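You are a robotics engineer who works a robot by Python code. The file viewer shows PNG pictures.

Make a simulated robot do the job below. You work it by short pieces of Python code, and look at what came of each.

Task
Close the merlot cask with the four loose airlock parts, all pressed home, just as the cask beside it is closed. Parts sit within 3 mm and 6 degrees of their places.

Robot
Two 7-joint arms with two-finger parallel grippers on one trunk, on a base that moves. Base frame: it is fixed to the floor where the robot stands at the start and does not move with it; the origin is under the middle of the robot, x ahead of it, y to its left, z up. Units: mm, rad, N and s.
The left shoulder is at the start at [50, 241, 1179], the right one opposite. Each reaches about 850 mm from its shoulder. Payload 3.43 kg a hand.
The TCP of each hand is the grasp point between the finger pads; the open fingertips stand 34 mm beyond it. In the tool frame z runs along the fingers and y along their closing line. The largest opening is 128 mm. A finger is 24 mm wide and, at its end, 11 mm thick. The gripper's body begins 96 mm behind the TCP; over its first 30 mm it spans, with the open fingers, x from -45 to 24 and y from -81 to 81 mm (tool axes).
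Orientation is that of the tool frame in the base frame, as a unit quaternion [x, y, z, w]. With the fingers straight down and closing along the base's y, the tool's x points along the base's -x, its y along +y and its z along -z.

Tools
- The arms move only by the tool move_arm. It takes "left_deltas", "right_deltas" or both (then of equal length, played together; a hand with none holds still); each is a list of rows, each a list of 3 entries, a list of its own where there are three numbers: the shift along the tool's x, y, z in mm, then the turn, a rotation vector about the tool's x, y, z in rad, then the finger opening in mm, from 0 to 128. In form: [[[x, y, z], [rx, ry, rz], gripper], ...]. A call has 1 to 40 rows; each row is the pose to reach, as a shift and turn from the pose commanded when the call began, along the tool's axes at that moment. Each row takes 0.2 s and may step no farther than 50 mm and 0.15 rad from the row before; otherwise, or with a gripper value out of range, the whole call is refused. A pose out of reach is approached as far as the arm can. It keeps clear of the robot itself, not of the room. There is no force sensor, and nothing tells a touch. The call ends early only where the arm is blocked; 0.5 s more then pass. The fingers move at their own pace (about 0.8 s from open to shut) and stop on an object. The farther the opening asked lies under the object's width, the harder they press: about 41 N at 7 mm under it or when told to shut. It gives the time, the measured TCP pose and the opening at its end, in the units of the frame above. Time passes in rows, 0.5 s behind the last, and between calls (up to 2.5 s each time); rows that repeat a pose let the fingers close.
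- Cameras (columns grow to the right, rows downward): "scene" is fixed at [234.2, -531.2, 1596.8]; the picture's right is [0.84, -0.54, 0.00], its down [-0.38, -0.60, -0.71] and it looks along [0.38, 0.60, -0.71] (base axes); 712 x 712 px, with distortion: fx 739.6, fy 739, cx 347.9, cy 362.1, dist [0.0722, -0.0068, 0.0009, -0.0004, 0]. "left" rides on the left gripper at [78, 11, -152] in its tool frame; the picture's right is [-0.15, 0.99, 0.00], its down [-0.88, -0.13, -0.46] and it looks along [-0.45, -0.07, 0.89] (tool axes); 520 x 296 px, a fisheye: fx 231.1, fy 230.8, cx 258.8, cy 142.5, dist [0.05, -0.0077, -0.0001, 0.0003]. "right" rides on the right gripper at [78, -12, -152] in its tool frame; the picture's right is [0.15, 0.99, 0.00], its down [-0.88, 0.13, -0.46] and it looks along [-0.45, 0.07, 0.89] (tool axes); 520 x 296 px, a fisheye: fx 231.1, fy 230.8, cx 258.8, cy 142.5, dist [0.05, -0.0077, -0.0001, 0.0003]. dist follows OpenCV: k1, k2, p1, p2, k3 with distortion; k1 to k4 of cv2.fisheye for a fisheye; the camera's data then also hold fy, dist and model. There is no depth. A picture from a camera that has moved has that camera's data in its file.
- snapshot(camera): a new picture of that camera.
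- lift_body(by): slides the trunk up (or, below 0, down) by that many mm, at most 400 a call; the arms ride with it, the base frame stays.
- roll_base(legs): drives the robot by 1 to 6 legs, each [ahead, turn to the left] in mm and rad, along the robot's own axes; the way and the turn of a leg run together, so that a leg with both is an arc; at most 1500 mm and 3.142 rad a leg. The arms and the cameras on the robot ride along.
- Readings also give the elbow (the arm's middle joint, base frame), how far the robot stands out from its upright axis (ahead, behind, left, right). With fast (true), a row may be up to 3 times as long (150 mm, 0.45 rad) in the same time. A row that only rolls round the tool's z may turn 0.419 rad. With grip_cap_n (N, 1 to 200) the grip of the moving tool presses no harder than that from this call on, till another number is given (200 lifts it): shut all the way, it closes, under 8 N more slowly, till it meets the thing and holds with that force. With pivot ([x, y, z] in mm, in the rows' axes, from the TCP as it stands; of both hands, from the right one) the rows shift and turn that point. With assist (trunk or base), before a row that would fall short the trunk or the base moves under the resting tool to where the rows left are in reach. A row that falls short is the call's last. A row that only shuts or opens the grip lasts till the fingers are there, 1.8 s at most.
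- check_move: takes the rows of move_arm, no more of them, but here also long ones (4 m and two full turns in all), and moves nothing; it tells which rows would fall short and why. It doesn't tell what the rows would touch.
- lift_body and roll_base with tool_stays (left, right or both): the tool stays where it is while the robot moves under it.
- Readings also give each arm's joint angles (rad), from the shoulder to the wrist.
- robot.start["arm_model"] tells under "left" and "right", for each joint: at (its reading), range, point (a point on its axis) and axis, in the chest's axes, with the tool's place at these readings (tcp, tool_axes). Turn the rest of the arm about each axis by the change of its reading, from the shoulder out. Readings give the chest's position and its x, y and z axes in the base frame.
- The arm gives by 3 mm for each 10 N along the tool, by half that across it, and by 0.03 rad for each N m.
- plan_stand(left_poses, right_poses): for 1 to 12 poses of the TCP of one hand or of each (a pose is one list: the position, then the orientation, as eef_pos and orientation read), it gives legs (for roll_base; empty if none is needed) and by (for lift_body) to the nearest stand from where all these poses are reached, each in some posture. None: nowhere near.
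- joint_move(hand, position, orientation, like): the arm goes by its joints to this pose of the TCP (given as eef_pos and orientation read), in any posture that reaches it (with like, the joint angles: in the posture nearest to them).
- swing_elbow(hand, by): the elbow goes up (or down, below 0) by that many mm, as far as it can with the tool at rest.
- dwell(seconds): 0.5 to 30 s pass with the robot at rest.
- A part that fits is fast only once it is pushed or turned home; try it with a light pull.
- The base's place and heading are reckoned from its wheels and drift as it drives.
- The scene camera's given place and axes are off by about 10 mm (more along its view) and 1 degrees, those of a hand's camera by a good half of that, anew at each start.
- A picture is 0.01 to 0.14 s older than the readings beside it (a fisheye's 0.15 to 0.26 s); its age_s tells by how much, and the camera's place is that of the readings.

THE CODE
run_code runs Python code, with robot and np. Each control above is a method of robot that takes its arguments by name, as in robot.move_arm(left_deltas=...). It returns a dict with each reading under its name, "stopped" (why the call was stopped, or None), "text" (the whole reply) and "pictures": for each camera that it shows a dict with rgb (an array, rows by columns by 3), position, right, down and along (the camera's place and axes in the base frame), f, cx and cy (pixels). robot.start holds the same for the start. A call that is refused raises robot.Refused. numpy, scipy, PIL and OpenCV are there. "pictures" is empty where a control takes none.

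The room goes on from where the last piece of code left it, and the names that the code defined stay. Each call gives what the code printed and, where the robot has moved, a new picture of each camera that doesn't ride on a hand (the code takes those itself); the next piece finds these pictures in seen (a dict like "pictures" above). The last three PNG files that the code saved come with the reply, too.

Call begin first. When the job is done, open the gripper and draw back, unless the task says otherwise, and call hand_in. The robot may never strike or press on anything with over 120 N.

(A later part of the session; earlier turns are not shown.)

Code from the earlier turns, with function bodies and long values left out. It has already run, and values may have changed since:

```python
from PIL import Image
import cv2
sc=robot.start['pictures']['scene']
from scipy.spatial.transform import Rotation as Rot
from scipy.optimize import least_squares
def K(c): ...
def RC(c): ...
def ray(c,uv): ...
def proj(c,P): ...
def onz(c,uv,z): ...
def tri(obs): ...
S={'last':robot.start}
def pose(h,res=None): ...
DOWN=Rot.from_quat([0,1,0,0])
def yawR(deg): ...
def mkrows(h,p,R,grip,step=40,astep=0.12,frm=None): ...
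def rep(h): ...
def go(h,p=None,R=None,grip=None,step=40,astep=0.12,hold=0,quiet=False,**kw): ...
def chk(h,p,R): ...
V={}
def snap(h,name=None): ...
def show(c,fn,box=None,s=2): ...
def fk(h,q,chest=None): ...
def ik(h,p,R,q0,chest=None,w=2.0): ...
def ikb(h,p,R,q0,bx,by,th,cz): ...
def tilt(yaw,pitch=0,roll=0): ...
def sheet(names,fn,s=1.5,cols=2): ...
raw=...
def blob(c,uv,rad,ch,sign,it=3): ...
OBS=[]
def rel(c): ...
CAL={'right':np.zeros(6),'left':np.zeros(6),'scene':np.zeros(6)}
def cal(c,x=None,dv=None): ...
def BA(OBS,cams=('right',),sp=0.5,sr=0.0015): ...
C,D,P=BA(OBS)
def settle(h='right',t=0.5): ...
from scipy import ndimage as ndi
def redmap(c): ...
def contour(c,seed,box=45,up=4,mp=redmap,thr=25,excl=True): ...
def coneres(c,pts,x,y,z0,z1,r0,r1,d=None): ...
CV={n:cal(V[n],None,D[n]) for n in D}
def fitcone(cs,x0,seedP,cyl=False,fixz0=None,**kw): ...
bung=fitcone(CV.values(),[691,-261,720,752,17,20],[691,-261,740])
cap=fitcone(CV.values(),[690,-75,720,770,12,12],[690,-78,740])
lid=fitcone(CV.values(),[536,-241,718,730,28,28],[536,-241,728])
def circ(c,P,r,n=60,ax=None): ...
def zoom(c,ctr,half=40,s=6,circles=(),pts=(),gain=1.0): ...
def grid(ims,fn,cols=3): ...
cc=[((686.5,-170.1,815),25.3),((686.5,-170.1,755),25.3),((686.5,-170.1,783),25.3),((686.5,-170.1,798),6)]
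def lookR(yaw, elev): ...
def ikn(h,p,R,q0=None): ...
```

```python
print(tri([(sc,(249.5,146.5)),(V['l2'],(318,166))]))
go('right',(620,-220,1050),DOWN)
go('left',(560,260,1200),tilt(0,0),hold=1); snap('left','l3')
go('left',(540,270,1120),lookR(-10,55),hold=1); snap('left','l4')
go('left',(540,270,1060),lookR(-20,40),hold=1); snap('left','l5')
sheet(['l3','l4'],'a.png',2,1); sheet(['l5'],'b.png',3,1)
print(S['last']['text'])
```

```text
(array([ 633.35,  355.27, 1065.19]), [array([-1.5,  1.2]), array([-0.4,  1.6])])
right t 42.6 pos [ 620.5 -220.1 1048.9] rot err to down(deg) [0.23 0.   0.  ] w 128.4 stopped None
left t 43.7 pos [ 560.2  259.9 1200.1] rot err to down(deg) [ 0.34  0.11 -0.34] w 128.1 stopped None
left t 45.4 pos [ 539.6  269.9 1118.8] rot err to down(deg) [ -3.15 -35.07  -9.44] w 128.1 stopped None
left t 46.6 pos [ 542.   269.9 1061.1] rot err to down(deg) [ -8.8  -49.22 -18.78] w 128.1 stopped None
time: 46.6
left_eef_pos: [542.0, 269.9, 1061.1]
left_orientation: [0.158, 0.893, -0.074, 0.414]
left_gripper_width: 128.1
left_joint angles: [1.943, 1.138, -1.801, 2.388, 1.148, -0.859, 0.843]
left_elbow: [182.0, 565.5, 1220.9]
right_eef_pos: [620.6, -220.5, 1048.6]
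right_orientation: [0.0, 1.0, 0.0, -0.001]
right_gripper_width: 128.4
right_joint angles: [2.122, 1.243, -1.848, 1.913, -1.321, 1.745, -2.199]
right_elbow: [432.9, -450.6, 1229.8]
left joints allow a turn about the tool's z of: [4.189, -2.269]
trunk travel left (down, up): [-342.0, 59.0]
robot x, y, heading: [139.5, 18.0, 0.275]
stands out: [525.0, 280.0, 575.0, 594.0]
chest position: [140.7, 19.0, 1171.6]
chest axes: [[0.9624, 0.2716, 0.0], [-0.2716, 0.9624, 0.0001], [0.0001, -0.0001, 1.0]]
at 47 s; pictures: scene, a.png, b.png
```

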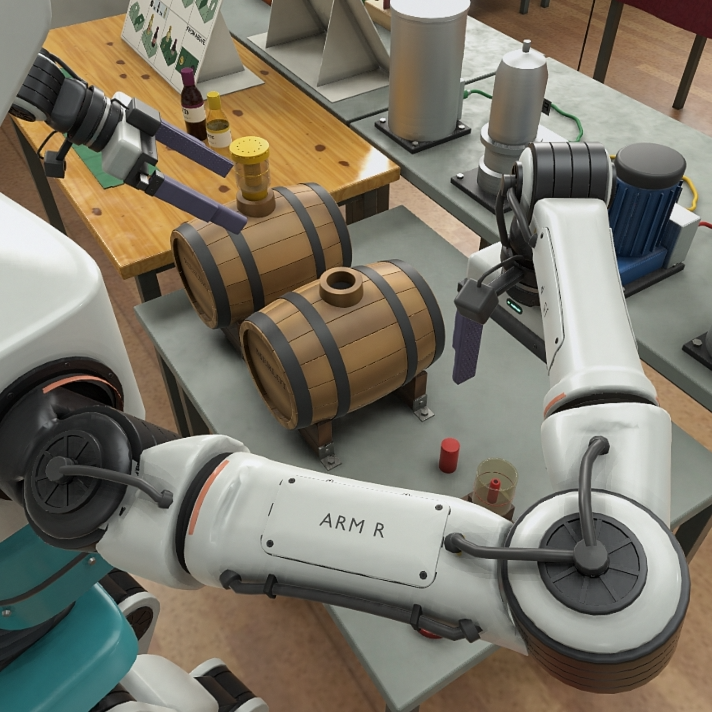

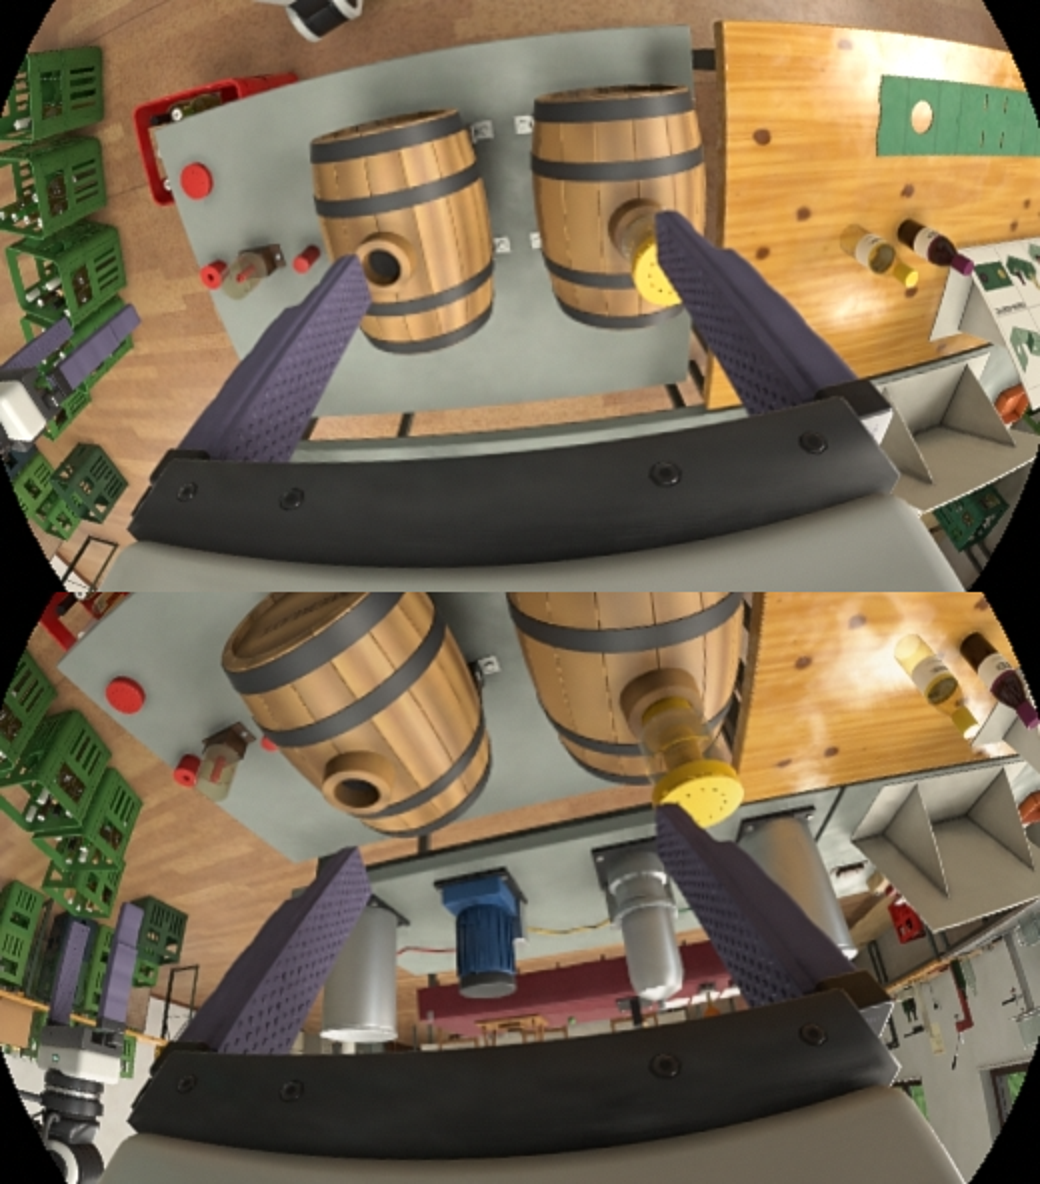

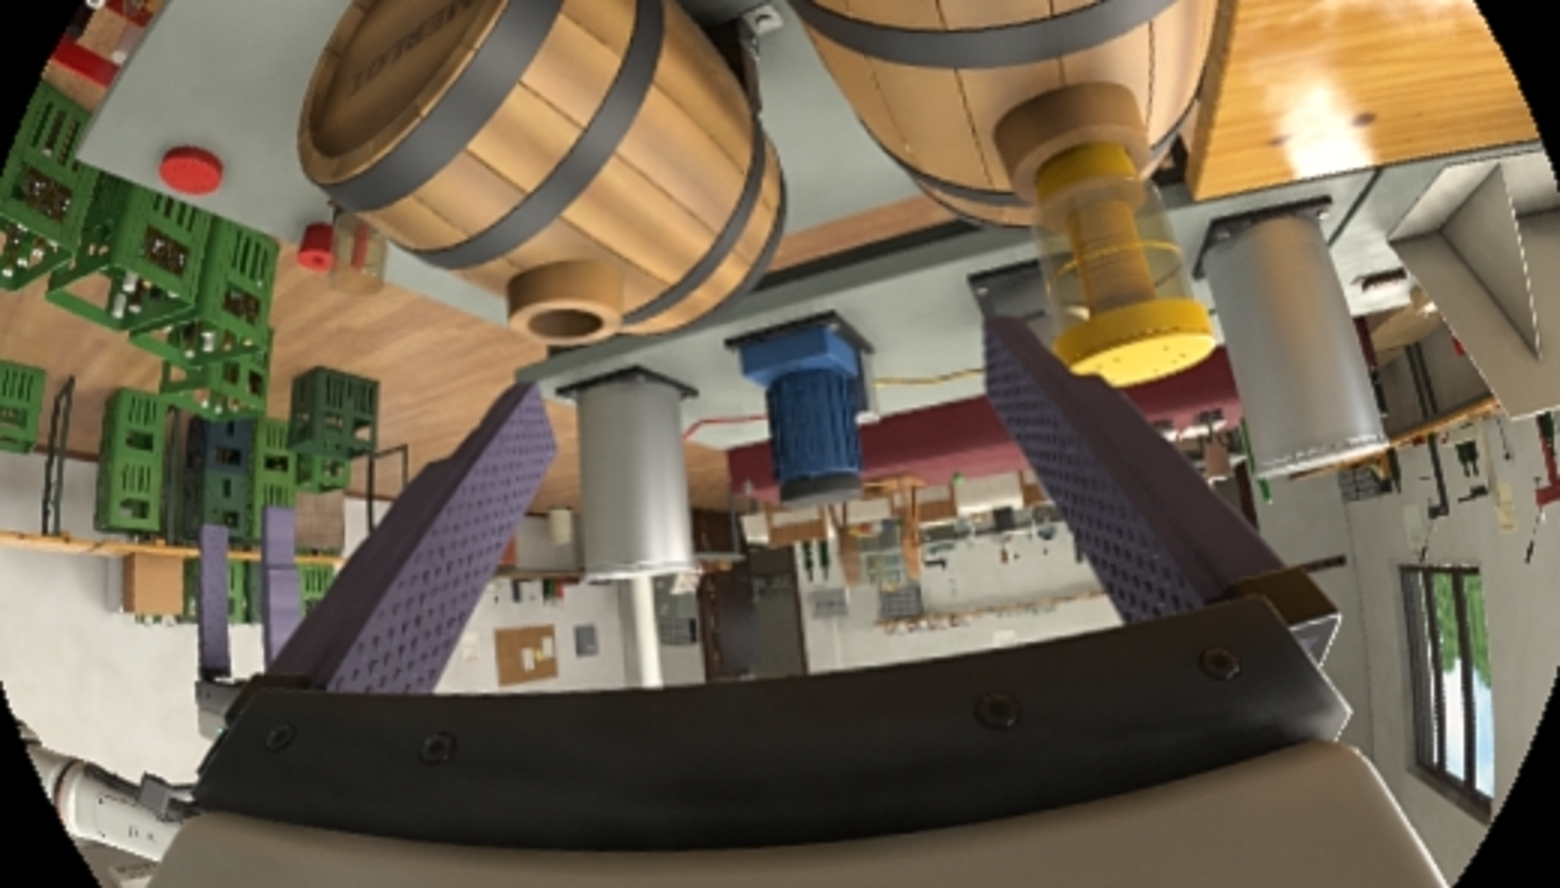

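```python
go('left',(510,280,1060),lookR(-20,40))
go('left',(515,365,1025),lookR(-18,35),hold=1); snap('left','l6')
sheet(['l6'],'b.png',3,1)
grid([zoom(V[n],(633,355,1020),60,6) for n in ['l5','l6']],'a.png',2)
print(S['last']['text'])
```

```text
left t 47.3 pos [ 510.3  280.3 1059.8] rot err to down(deg) [ -9.04 -49.84 -18.68] w 128.1 stopped None
left t 48.6 pos [ 512.1  364.7 1026.8] rot err to down(deg) [ -8.25 -54.5  -16.25] w 128.1 stopped None
time: 48.6
left_eef_pos: [512.1, 364.7, 1026.8]
left_orientation: [0.136, 0.877, -0.069, 0.456]
left_gripper_width: 128.1
left_joint angles: [1.82, 1.539, -1.859, 2.393, 1.169, -0.635, 0.466]
left_elbow: [68.4, 570.1, 1171.7]
right_eef_pos: [620.6, -220.4, 1048.7]
right_orientation: [0.0, 1.0, 0.0, -0.001]
right_gripper_width: 128.4
right_joint angles: [2.122, 1.243, -1.848, 1.913, -1.321, 1.745, -2.199]
right_elbow: [432.9, -450.6, 1229.8]
left joints allow a turn about the tool's z of: [3.491, -2.443]
trunk travel left (down, up): [-342.0, 59.0]
robot x, y, heading: [139.5, 18.1, 0.275]
stands out: [523.0, 280.0, 613.0, 594.0]
chest position: [140.6, 19.1, 1171.6]
chest axes: [[0.9624, 0.2717, 0.0], [-0.2717, 0.9624, 0.0], [0.0, 0.0, 1.0]]
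at 49 s; pictures: scene, b.png, a.png
```

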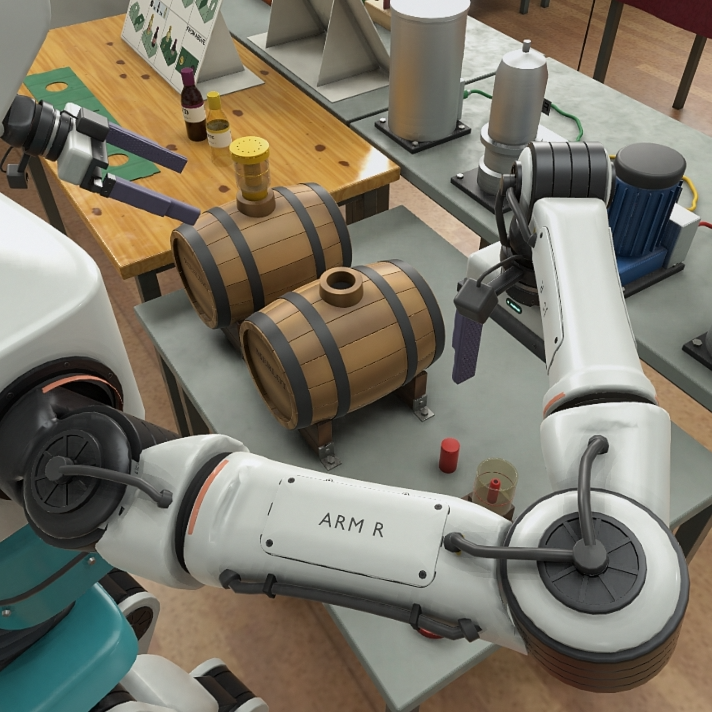

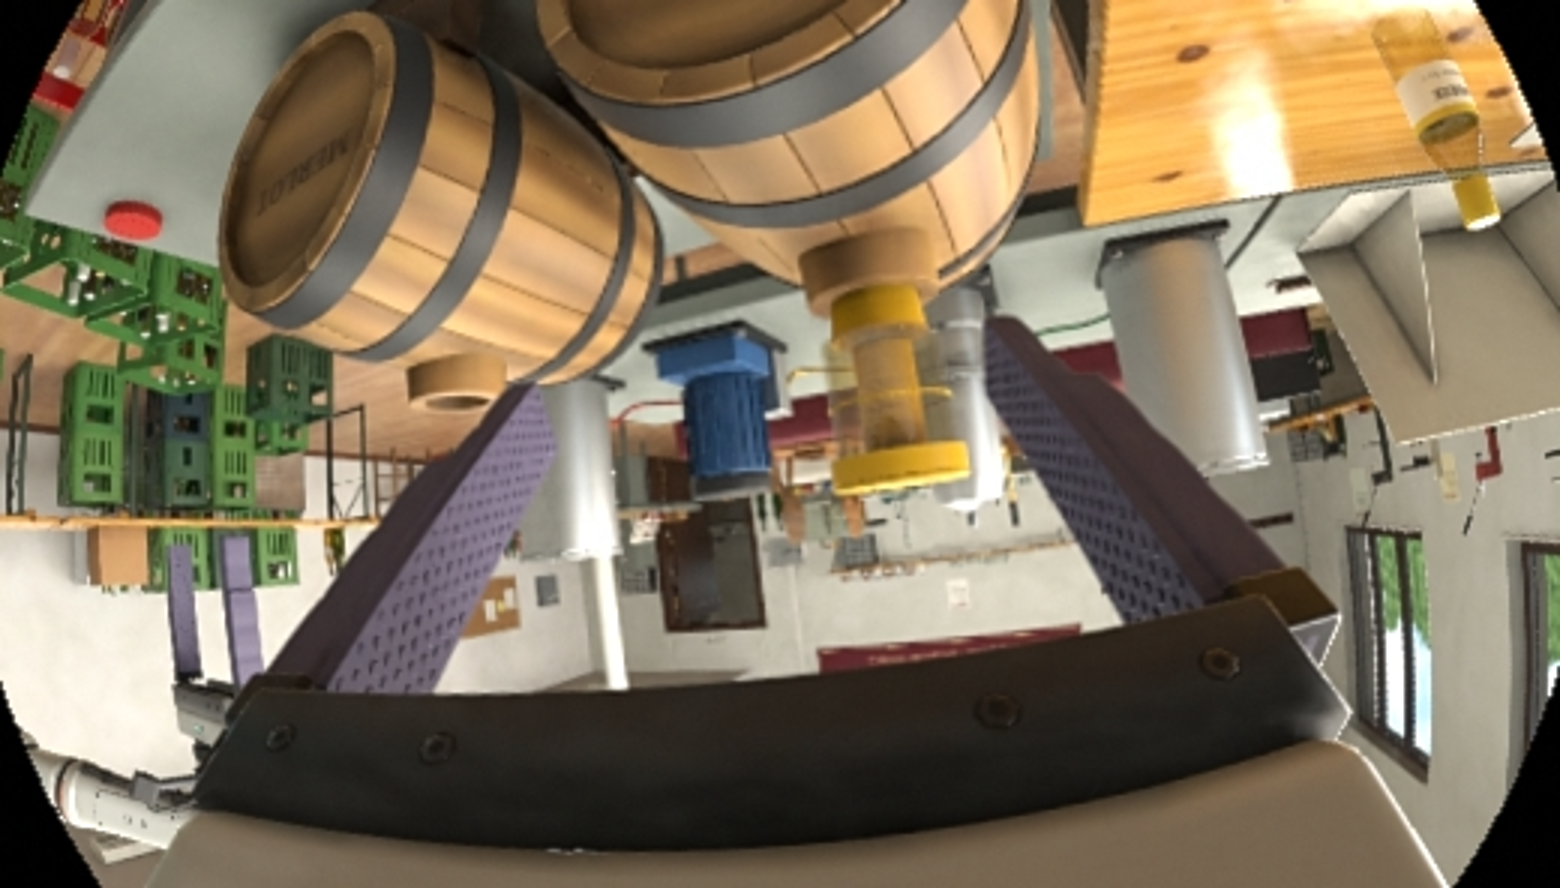

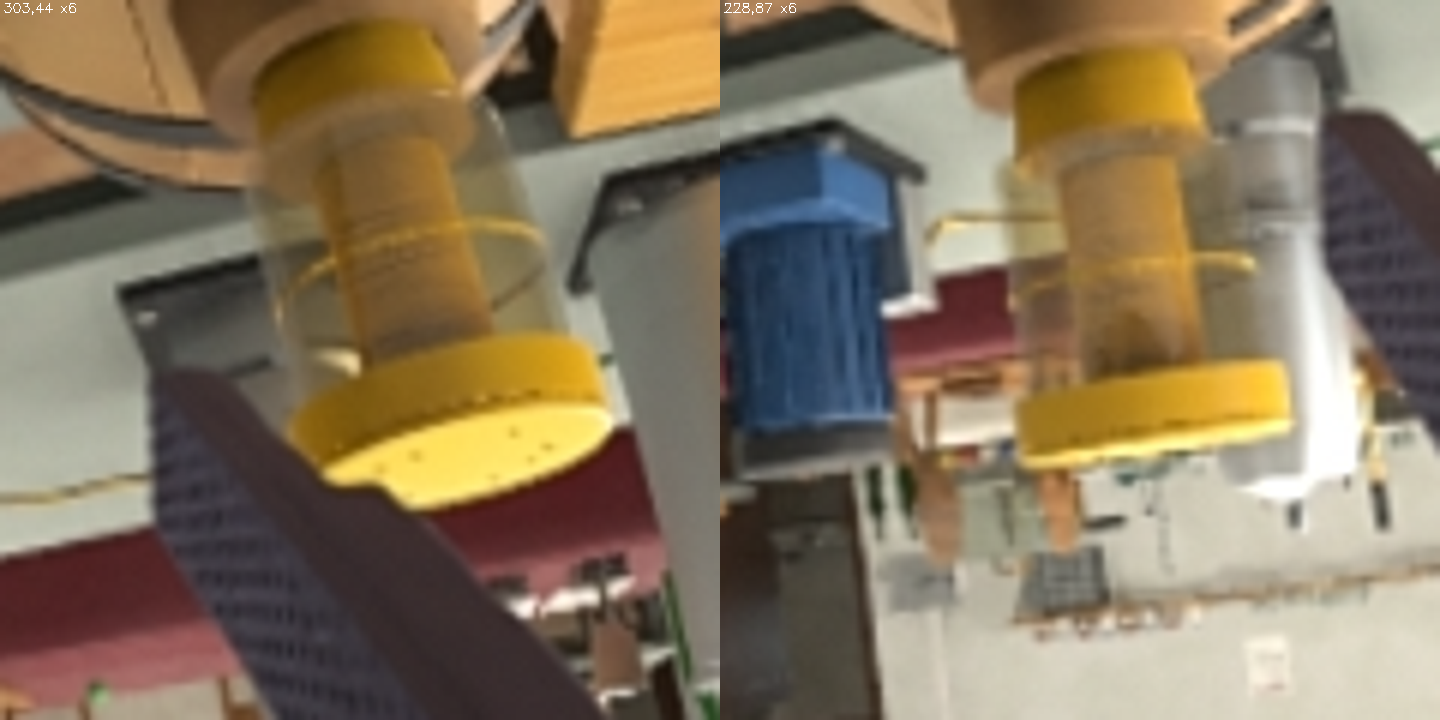

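```python
go('left',(500,300,1060),lookR(-30,38))
go('left',(520,250,1040),lookR(-45,35),hold=1); snap('left','l7')
go('right',(600,-100,1100),DOWN)
for n,p,R in [('h0',(620,60,1100),tilt(0)),('h1',(650,100,1070),tilt(30)),('h2',(620,90,1040),tilt(10,0))]:
    print(ikn('right',p,R))
sheet(['l7'],'b.png',3,1)
print(S['last']['text'])
```

```text
left t 49.5 pos [ 499.8  298.9 1059.9] rot err to down(deg) [-13.67 -50.86 -28.31] w 128.1 stopped None
left t 50.6 pos [ 520.1  251.5 1039.6] rot err to down(deg) [-21.46 -52.06 -41.09] w 128.1 stopped None
right t 51.8 pos [ 601.2  -99.1 1099.6] rot err to down(deg) [-0.11  0.11 -0.11] w 128.4 stopped None
(array([ 2.06,  0.4 , -1.73,  1.48, -1.13,  1.65, -1.8 ]), np.float64(0.0), np.float64(0.36), array([ 533.11, -226.12, 1305.18]), array([ 620.04,   60.05, 1336.  ]))
(array([ 1.95,  0.26, -1.72,  1.27, -1.21,  1.63, -2.39]), np.float64(0.0), np.float64(0.37), array([ 544.53, -180.32, 1279.79]), array([ 650.01,  100.01, 1306.  ]))
(array([ 1.94,  0.33, -1.76,  1.48, -1.22,  1.55, -1.93]), np.float64(0.0), np.float64(0.46), array([ 546.45, -201.48, 1276.34]), array([ 620.03,   90.04, 1276.  ]))
time: 51.8
left_eef_pos: [520.2, 251.4, 1039.6]
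left_orientation: [0.337, 0.821, -0.176, 0.427]
left_gripper_width: 128.1
left_joint angles: [1.855, 1.264, -1.871, 2.292, 1.684, -0.536, -0.08]
left_elbow: [149.2, 570.5, 1198.2]
right_eef_pos: [601.2, -99.1, 1099.6]
right_orientation: [0.001, 1.0, -0.001, -0.001]
right_gripper_width: 128.4
right_joint angles: [2.149, 0.894, -1.759, 1.857, -1.152, 1.726, -1.904]
right_elbow: [487.3, -370.8, 1283.1]
right joints allow a turn about the tool's z of: [5.061, -1.047]
trunk travel left (down, up): [-342.0, 59.0]
robot x, y, heading: [139.5, 18.1, 0.275]
stands out: [512.0, 280.0, 595.0, 537.0]
chest position: [140.7, 18.7, 1170.8]
chest axes: [[0.9624, 0.2716, 0.0001], [-0.2716, 0.9624, 0.0001], [0.0, -0.0002, 1.0]]
at 52 s; pictures: scene, b.png
```

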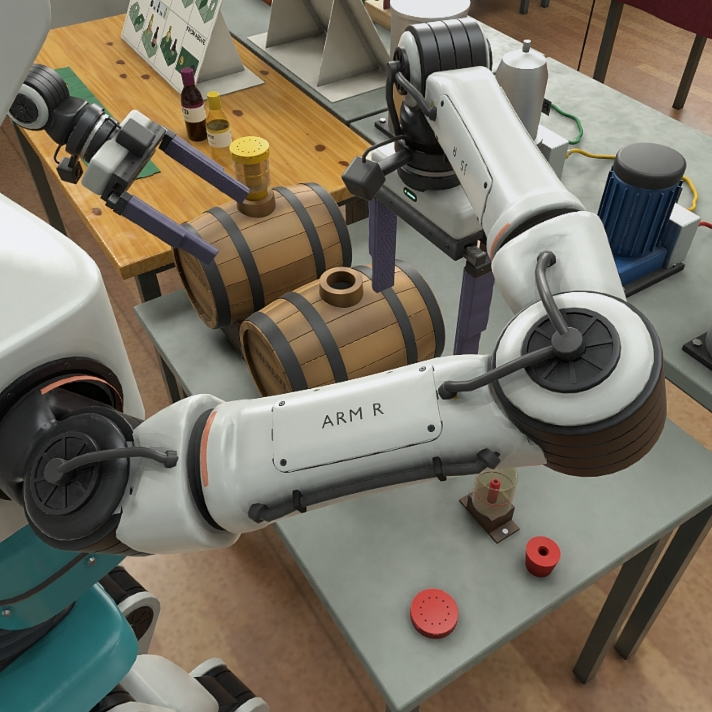

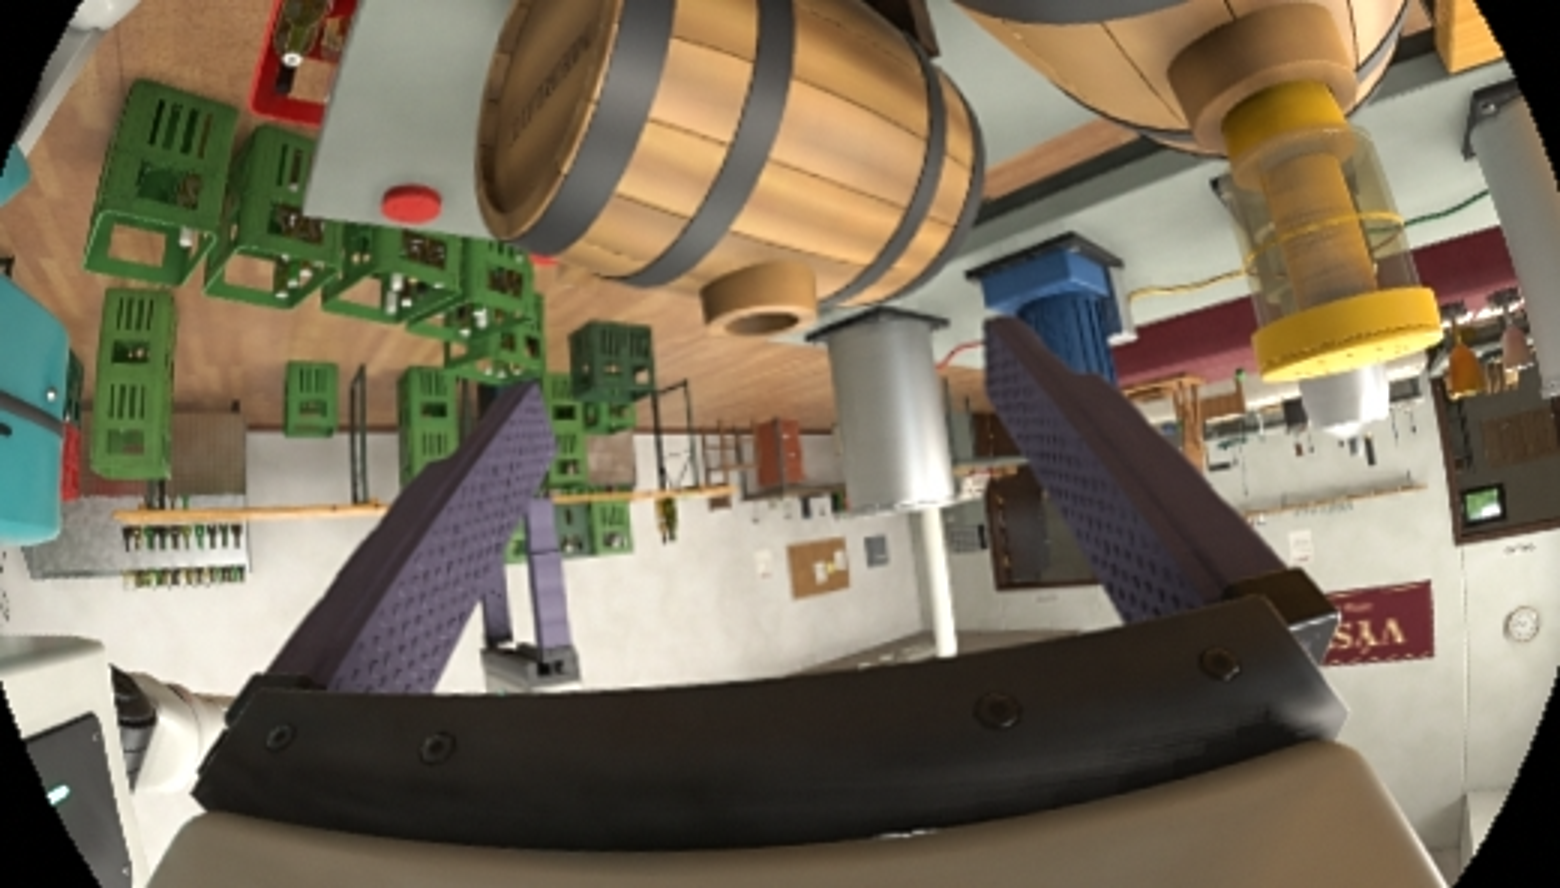

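```python
for n,p,R in [('h0',(600,60,1100),tilt(0)),('h1',(670,100,1070),tilt(35)),('h2',(640,90,1050),tilt(-30)),('h3',(625,105,1040),tilt(0))]:
    go('right',p,R,hold=1); settle(); snap('right',n); snap('left',n+'L'); snap('scene',n+'S')
sheet(['h0','h1','h2','h3'],'a.png',1.5,2)
sheet(['h3L'],'b.png',3,1)
```

```text
right t 53.3 pos [ 598.1   59.3 1101.4] rot err to down(deg) [0. 0. 0.] w 128.4 stopped None
right t 55.4 pos [ 671.5   99.1 1070. ] rot err to down(deg) [-0.12  0.23 35.02] w 128.4 stopped None
right t 58.3 pos [ 640.2   91.2 1051.6] rot err to down(deg) [  0.12  -0.23 -30.02] w 128.4 stopped None
right t 60.1 pos [ 625.2  104.3 1039.7] rot err to down(deg) [-0.23  0.    0.11] w 128.4 stopped None
at 61 s; pictures: scene, a.png, b.png
```

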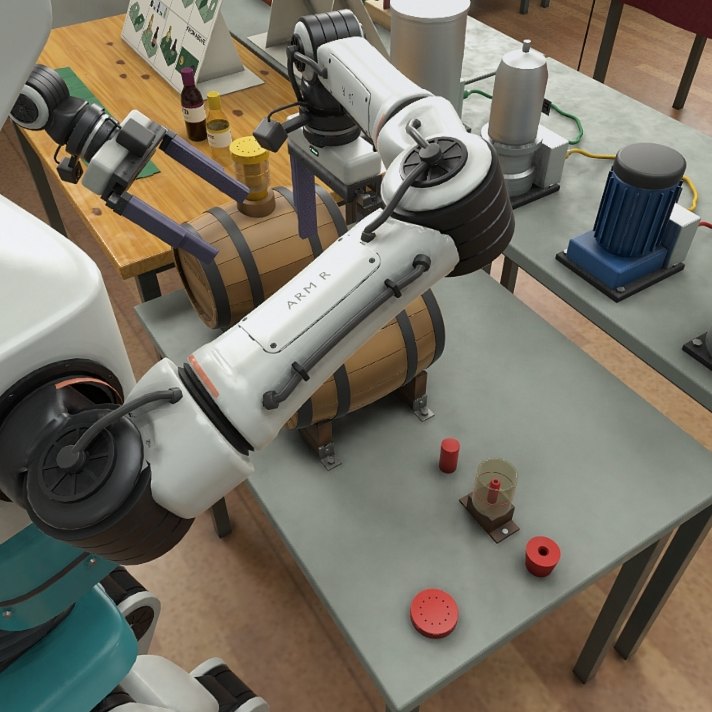

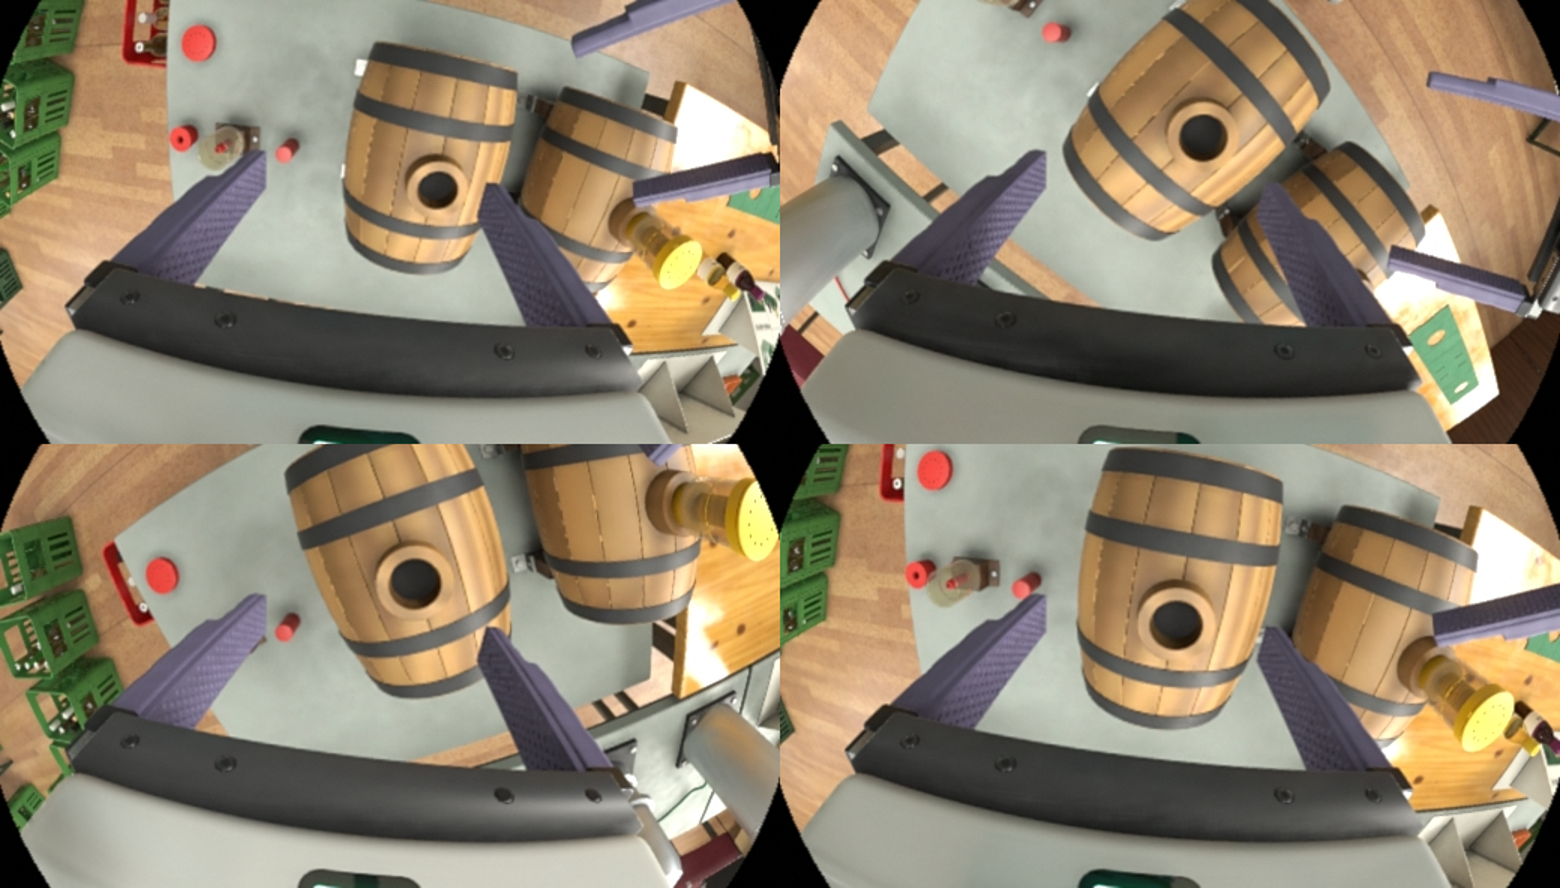

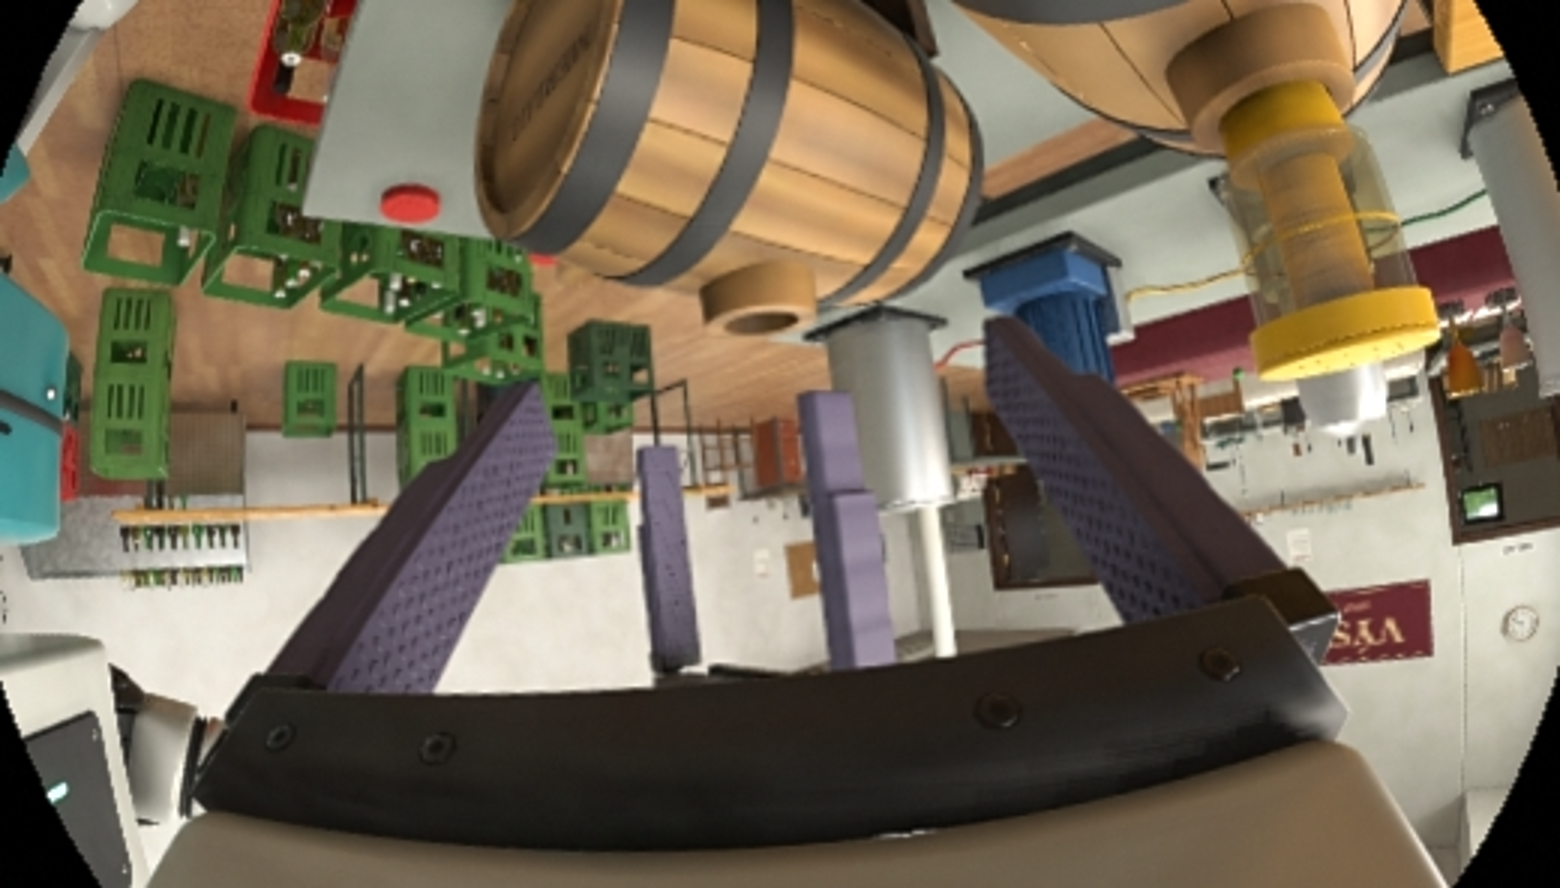

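```python
def edgepts(c,P,r,w=3.0,sign=1,mp=None,n=48,arc=(0,360),ax=None):
    a=(c['rgb'].astype(float).mean(2) if mp is None else mp(c))
    a=ndi.gaussian_filter(a,0.5)
    out=[];st=[]
    for th in np.radians(np.linspace(arc[0],arc[1],n,endpoint=False)):
        rs=r+np.linspace(-w,w,41)
        uv=proj(c,np.array(P)+np.c_[rs*np.cos(th),rs*np.sin(th),0*rs])
        pr=ndi.map_coordinates(a,[uv[:,1],uv[:,0]],order=3,prefilter=False); g=sign*np.gradient(pr) if sign else np.abs(np.gradient(pr))
        i=g.argmax()
        if 2<i<38: out.append(uv[i]); st.append(g[i])
    return np.array(out)
def fitcirc(data,P0,r0,fixz=False,fixr=False):
    rays=[(c,ray(c,p)) for c,p in data]
    def f(x):
        z=P0[2] if fixz else x[2]; r_=r0 if fixr else x[3]
        return np.concatenate([coneres(c,None,x[0],x[1],z,z,r_,r_,d=d) for c,d in rays]+[1e-4*(x-np.r_[P0,r0])])
    s=least_squares(f,np.r_[P0,r0],loss='soft_l1',f_scale=0.3)
    return s.x[:3],s.x[3],np.median(np.abs(s.fun))
hs=['h0','h1','h2','h3']
Ph,_=tri([(cal(V['h0']),(436/1.5,187/1.5)),(cal(V['h1']),((1204-780)/1.5,137/1.5)),(cal(V['h2']),(416/1.5,(583-444)/1.5)),(cal(V['h3']),((1177-780)/1.5,(625-444)/1.5))]); print(Ph,_)
rh=19
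for it in range(3):
    data=[(cal(V[n]),edgepts(cal(V[n]),Ph,rh)) for n in hs]
    Ph,rh,e=fitcirc(data,Ph,rh); print(Ph,rh,e)
hc={}
for n,(c,p) in zip(hs,data):
    q_,r_,e=fitcirc([(c,p)],Ph,rh,fixz=True); print(n,q_,r_,e); hc[n]=proj(c,q_)
grid([zoom(cal(V[n]),Ph,36,6,[(Ph,rh),(Ph,29)]) for n in hs+['h3L']]+[zoom(cal(dict(sc,cam='scene')),Ph,36,6,[(Ph,rh),(Ph,29)])],'a.png',3)
```

```text
[641.36 121.42 955.52] [array([0.1, 0.5]), array([-0.2,  0.6]), array([-1. ,  0.6]), array([ 0.7, -1.4])]
[641.52 120.72 958.04] 19.0956524684553 0.6138384967880992
[641.3  120.32 959.94] 19.113493429216398 0.6638064783097115
[641.35 120.33 959.8 ] 19.120380242044355 0.7062839473094324
h0 [641.79 121.75 959.8 ] 19.12110499503951 0.059924889732186834
h1 [641.3  119.59 959.8 ] 19.197855536870964 0.0726954806219936
h2 [640.11 121.34 959.8 ] 19.175868226120443 0.07097800076027089
h3 [641.89 119.5  959.8 ] 19.20164484181804 0.04456320568047441
at 61 s; pictures: a.png
```

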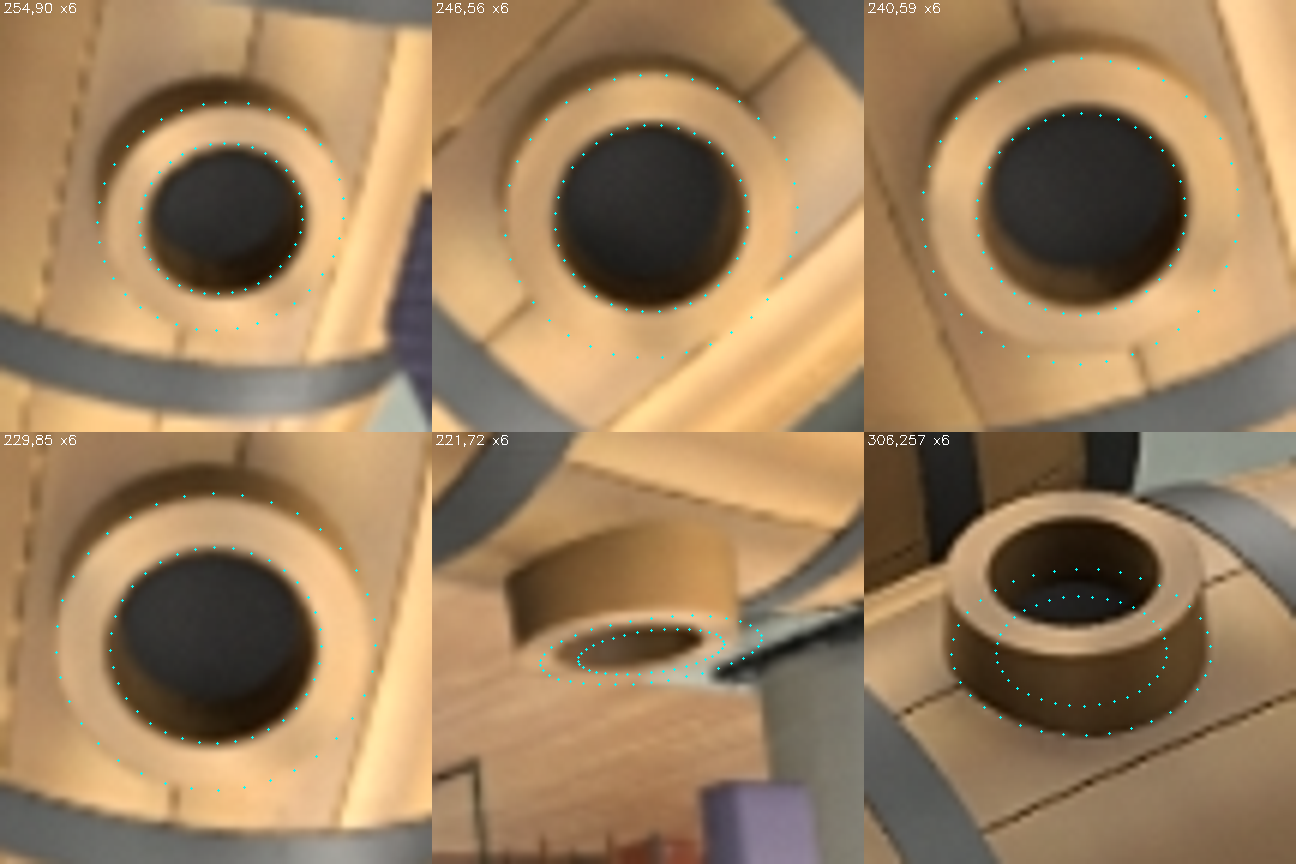

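```python
V['sc']=dict(sc,cam='scene')
def redobs(n,shape,P,**kw):
    c=cal(V[n]); 
    p=contour(c,proj(c,P),**kw)
    if len(p)<15: return None
    d=ray(c,p); f=lambda x: coneres(c,p,x[0],x[1],*shape[2:],d=d)
    ctr=onz(c,p.mean(0),P[2])
    s=least_squares(f,ctr[:2],loss='soft_l1',f_scale=0.5)
    if np.median(np.abs(s.fun))>0.9 or np.linalg.norm(s.x-P[:2])>40: return None
    return proj(c,np.r_[s.x,P[2]])
OB2=[o for o in OBS if o[1] not in ('lid',)]
for n in hs: OB2.append((n,'hole',hc[n],0.25))
lv=['l2','l3','l4','l5','l6','l7']
for n in list(raw)+hs+lv+['sc']:
    for k,sh in (('lidc',lid),('bungc',bung),('capc',cap)):
        if k!='lidc' and n in ('l4','l5','l6','l7'): continue
        if k=='capc' and n in ('c0','c4','c5','c6','c7','c3'): continue
        Pk=np.array([sh[0],sh[1],(sh[2]+sh[3])/2])
        if n=='sc':
            Pk=onz(V['sc'],dict(lidc=(434,613),bungc=(542,556),capc=(449.5,455))[k],Pk[2])
        u=redobs(n,sh,Pk)
        if u is not None and 12<u[1]: OB2.append((n,k,u,0.4))
guess=dict(l2=(189,129),l3=(191,133),l4=(178,101),l5=(565/3,323/3),l6=(457/3,402/3),l7=(761/3,321/3),sc=(341.4,277.5))
ims=[]
for n,g in guess.items():
    c=cal(V[n]); q_=onz(c,g,Ph[2]) if n in('l2','l3','l4','sc') else c['position']+ray(c,g)*np.linalg.norm(Ph-c['position'])
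    for it in range(2):
        q_,r_,e=fitcirc([(c,edgepts(c,q_,19.15,w=4))],q_,19.15,fixz=True,fixr=True)
    print(n,q_,e); OB2.append((n,'hole',proj(c,q_),0.4)); ims.append(zoom(c,q_,30,6,[(q_,19.15)]))
grid(ims,'a.png',4)
for k,uv in dict(s1=(505,531.3),th=(495.7,481.6),bh=(543,550.7)).items(): OB2.append(('sc',k,np.array(uv),0.7))
C,D,P=BA(OB2,cams=('right','left','scene'),sp=0.8,sr=0.002)
```

```text
l2 [641.68 115.09 959.8 ] 0.1547180681851837
l3 [640.81 114.88 959.8 ] 0.18220043542198103
l4 [636.63 114.89 959.8 ] 0.02476617568520404
l5 [636.74 116.58 957.79] 0.11581760931912435
l6 [634.7  116.29 958.12] 0.2963099497183023
l7 [638.99 114.35 957.28] 0.20241339223749905
sc [654.95 144.97 959.8 ] 0.5237340811459146
rms 0.2660205352230139 bad []
right [ 8.45  3.02 -0.22] [ 0.06  0.19 -0.09] +- [0.85 0.98 1.32] [0.13 0.13 0.13]
left [ 4.73 -0.45  2.93] [0.09 0.19 0.05] +- [1.47 2.1  2.69] [0.24 0.21 0.17]
scene [-4.83  8.69 -4.27] [-0.64  0.25  1.2 ] +- [5.49 7.51 2.83] [0.42 0.31 0.13]
b1 [ 554.78 -687.16  306.35] [ 1.93  9.07 14.12]
b2 [ 467.04 -676.    310.29] [ 3.65 10.69 16.88]
b3 [ 386.02 -584.19  304.2 ] [10.14 15.62 30.67]
bh [ 690.78 -261.36  752.6 ] [0.75 0.68 1.35]
bungc [ 690.32 -261.94  737.03] [0.71 0.66 1.29]
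capc [692.43 -75.74 745.81] [0.69 0.68 1.45]
hole [641.64 120.68 957.24] [0.63 0.71 1.36]
lidc [ 536.03 -240.36  727.66] [0.63 0.66 1.3 ]
s1 [ 685.99 -203.44  724.43] [0.69 0.62 1.31]
s2 [ 687.23 -137.    724.27] [0.73 0.7  1.43]
th [ 686.45 -170.36  797.92] [0.76 0.66 1.5 ]
view dev 1.0409418540576882 0.1143451398277196
at 61 s; pictures: a.png
```

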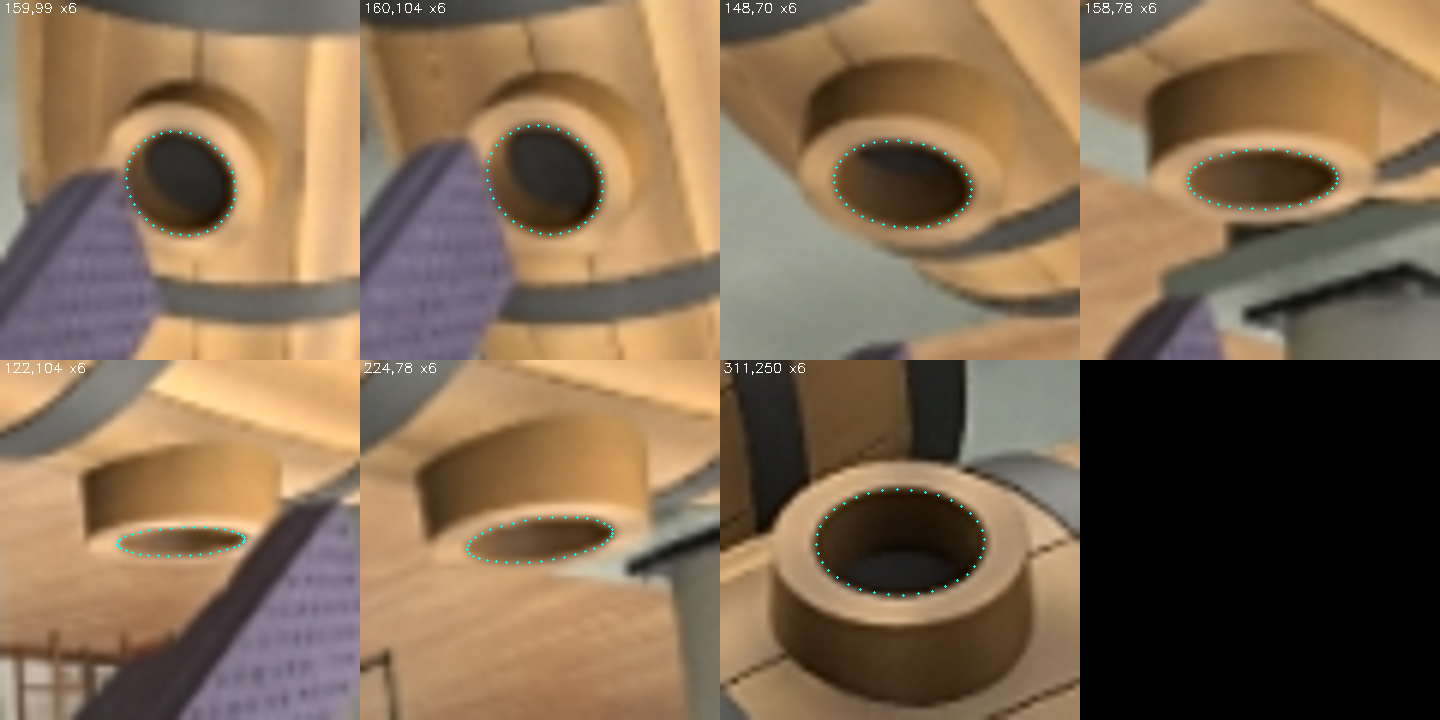

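```python
CAL.update(C); CV={n:cal(V[n],None,D[n]) for n in D}; HOLE=P['hole'].copy()
def yelmap(c):
    a=c['rgb'].astype(float); return np.minimum(a[...,0],a[...,1])-a[...,2]
Pr,e=tri([(CV['sc'],(249.5,146.8)),(CV['l2'],(318.2,166)),(CV['h0'],(677/1.5,263/1.5)),(CV['h3'],((1487-780)/1.5,(720-444)/1.5)),(CV['l5'],(1145/3,358/3))]); print(Pr,e)
x,y,zt=Pr
cc=[((x,y,957.2),29),((x,y,957.2),19.1),((x,y,973),21),((x,y,1001),25.5),((x,y,zt),29),((x,y,zt-11),29)]
grid([zoom(CV[n],(x,y,1000),(45,60),6,cc) for n in ['l5','l6','l7']]+[zoom(CV['sc'],(x,y,1000),(45,60),6,cc),zoom(CV['h3'],(x,y,1000),(45,60),6,cc),zoom(CV['h2'],(x,y,1000),(45,60),6,cc)],'a.png',3)
# tool-frame camera
def toolcam(h='right'):
    ns=[n for n in V if V[n]['cam']==h and n[0] in 'chl']
    ps=np.array([rel(V[n])[0] for n in ns]); Rm=Rot.from_matrix([rel(V[n])[1] for n in ns]).mean().as_matrix()
    print(ps.mean(0),ps.std(0))
    return ps.mean(0),Rm
TP,TR=toolcam()
TP=np.array([78,-12,-152.])*0.5+TP*0.5
def tcam(c):
    o=dict(c); o.update(position=TP,right=TR[:,0],down=TR[:,1],along=TR[:,2]); return cal(o)
t=tcam(V['c3'])
pts=[(sx*12,sy*w,34) for sx in(-1,1) for sy in(-1,1) for w in(64.2,75.2)]
grid([zoom(t,(0,-68,30),30,10,pts=pts),zoom(t,(0,68,30),30,10,pts=pts)],'b.png',2)
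```

```text
Traceback (most recent call last):
  File "code23", line 2, in <module>
    CAL.update(C); CV={n:cal(V[n],None,D[n]) for n in D}; HOLE=P['hole'].copy()
                         ~~~^^^^^^^^^^^^^^^^
  File "code13", line 42, in cal
    Q=Rot.from_rotvec(dv[3:]).as_matrix(); R=Q@R; p=c['tp']+Q@(p-c['tp'])+dv[:3]
                                                    ~^^^^^^
KeyError: 'tp'
at 61 s; pictures: none, as the robot has not moved
```

```python
CV={n:cal(V[n],None,D[n] if n!='sc' else None) for n in D}; HOLE=P['hole'].copy()
def yelmap(c):
    a=c['rgb'].astype(float); return np.minimum(a[...,0],a[...,1])-a[...,2]
Pr,e=tri([(CV['sc'],(249.5,146.8)),(CV['l2'],(318.2,166)),(CV['h0'],(677/1.5,263/1.5)),(CV['h3'],((1487-780)/1.5,(720-444)/1.5)),(CV['l5'],(1145/3,358/3))]); print(Pr,e)
x,y,zt=Pr
cc=[((x,y,957.2),29),((x,y,957.2),19.1),((x,y,973),21),((x,y,1001),25.5),((x,y,zt),29),((x,y,zt-11),29)]
grid([zoom(CV[n],(x,y,1000),(45,60),6,cc) for n in ['l5','l6','l7']]+[zoom(CV['sc'],(x,y,1000),(45,60),6,cc),zoom(CV['h3'],(x,y,1000),(45,60),6,cc),zoom(CV['h2'],(x,y,1000),(45,60),6,cc)],'a.png',3)
def toolcam(h='right'):
    ns=[n for n in V if V[n]['cam']==h and n[0] in 'chl']
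    ps=np.array([rel(V[n])[0] for n in ns]); Rm=Rot.from_matrix([rel(V[n])[1] for n in ns]).mean().as_matrix()
    print(ps.mean(0),ps.std(0))
    return ps.mean(0),Rm
TP,TR=toolcam()
TP=np.array([78,-12,-152.])*0.5+TP*0.5
def tcam(c):
    o=dict(c); o.update(position=TP,right=TR[:,0],down=TR[:,1],along=TR[:,2]); return cal(o)
t=tcam(V['c3'])
pts=[(sx*12,sy*w,34) for sx in(-1,1) for sy in(-1,1) for w in(64.2,75.2)]
grid([zoom(t,(0,-68,30),30,10,pts=pts),zoom(t,(0,68,30),30,10,pts=pts)],'b.png',2)
```

```text
[ 648.02  372.93 1034.18] [array([-0.5,  0.1]), array([0.3, 0.4]), array([1.4, 0.9]), array([-0. ,  0.6]), array([-2.8, -2.4])]
[  77.01  -12.32 -151.79] [0.79 0.86 0.95]
at 61 s; pictures: a.png, b.png
```

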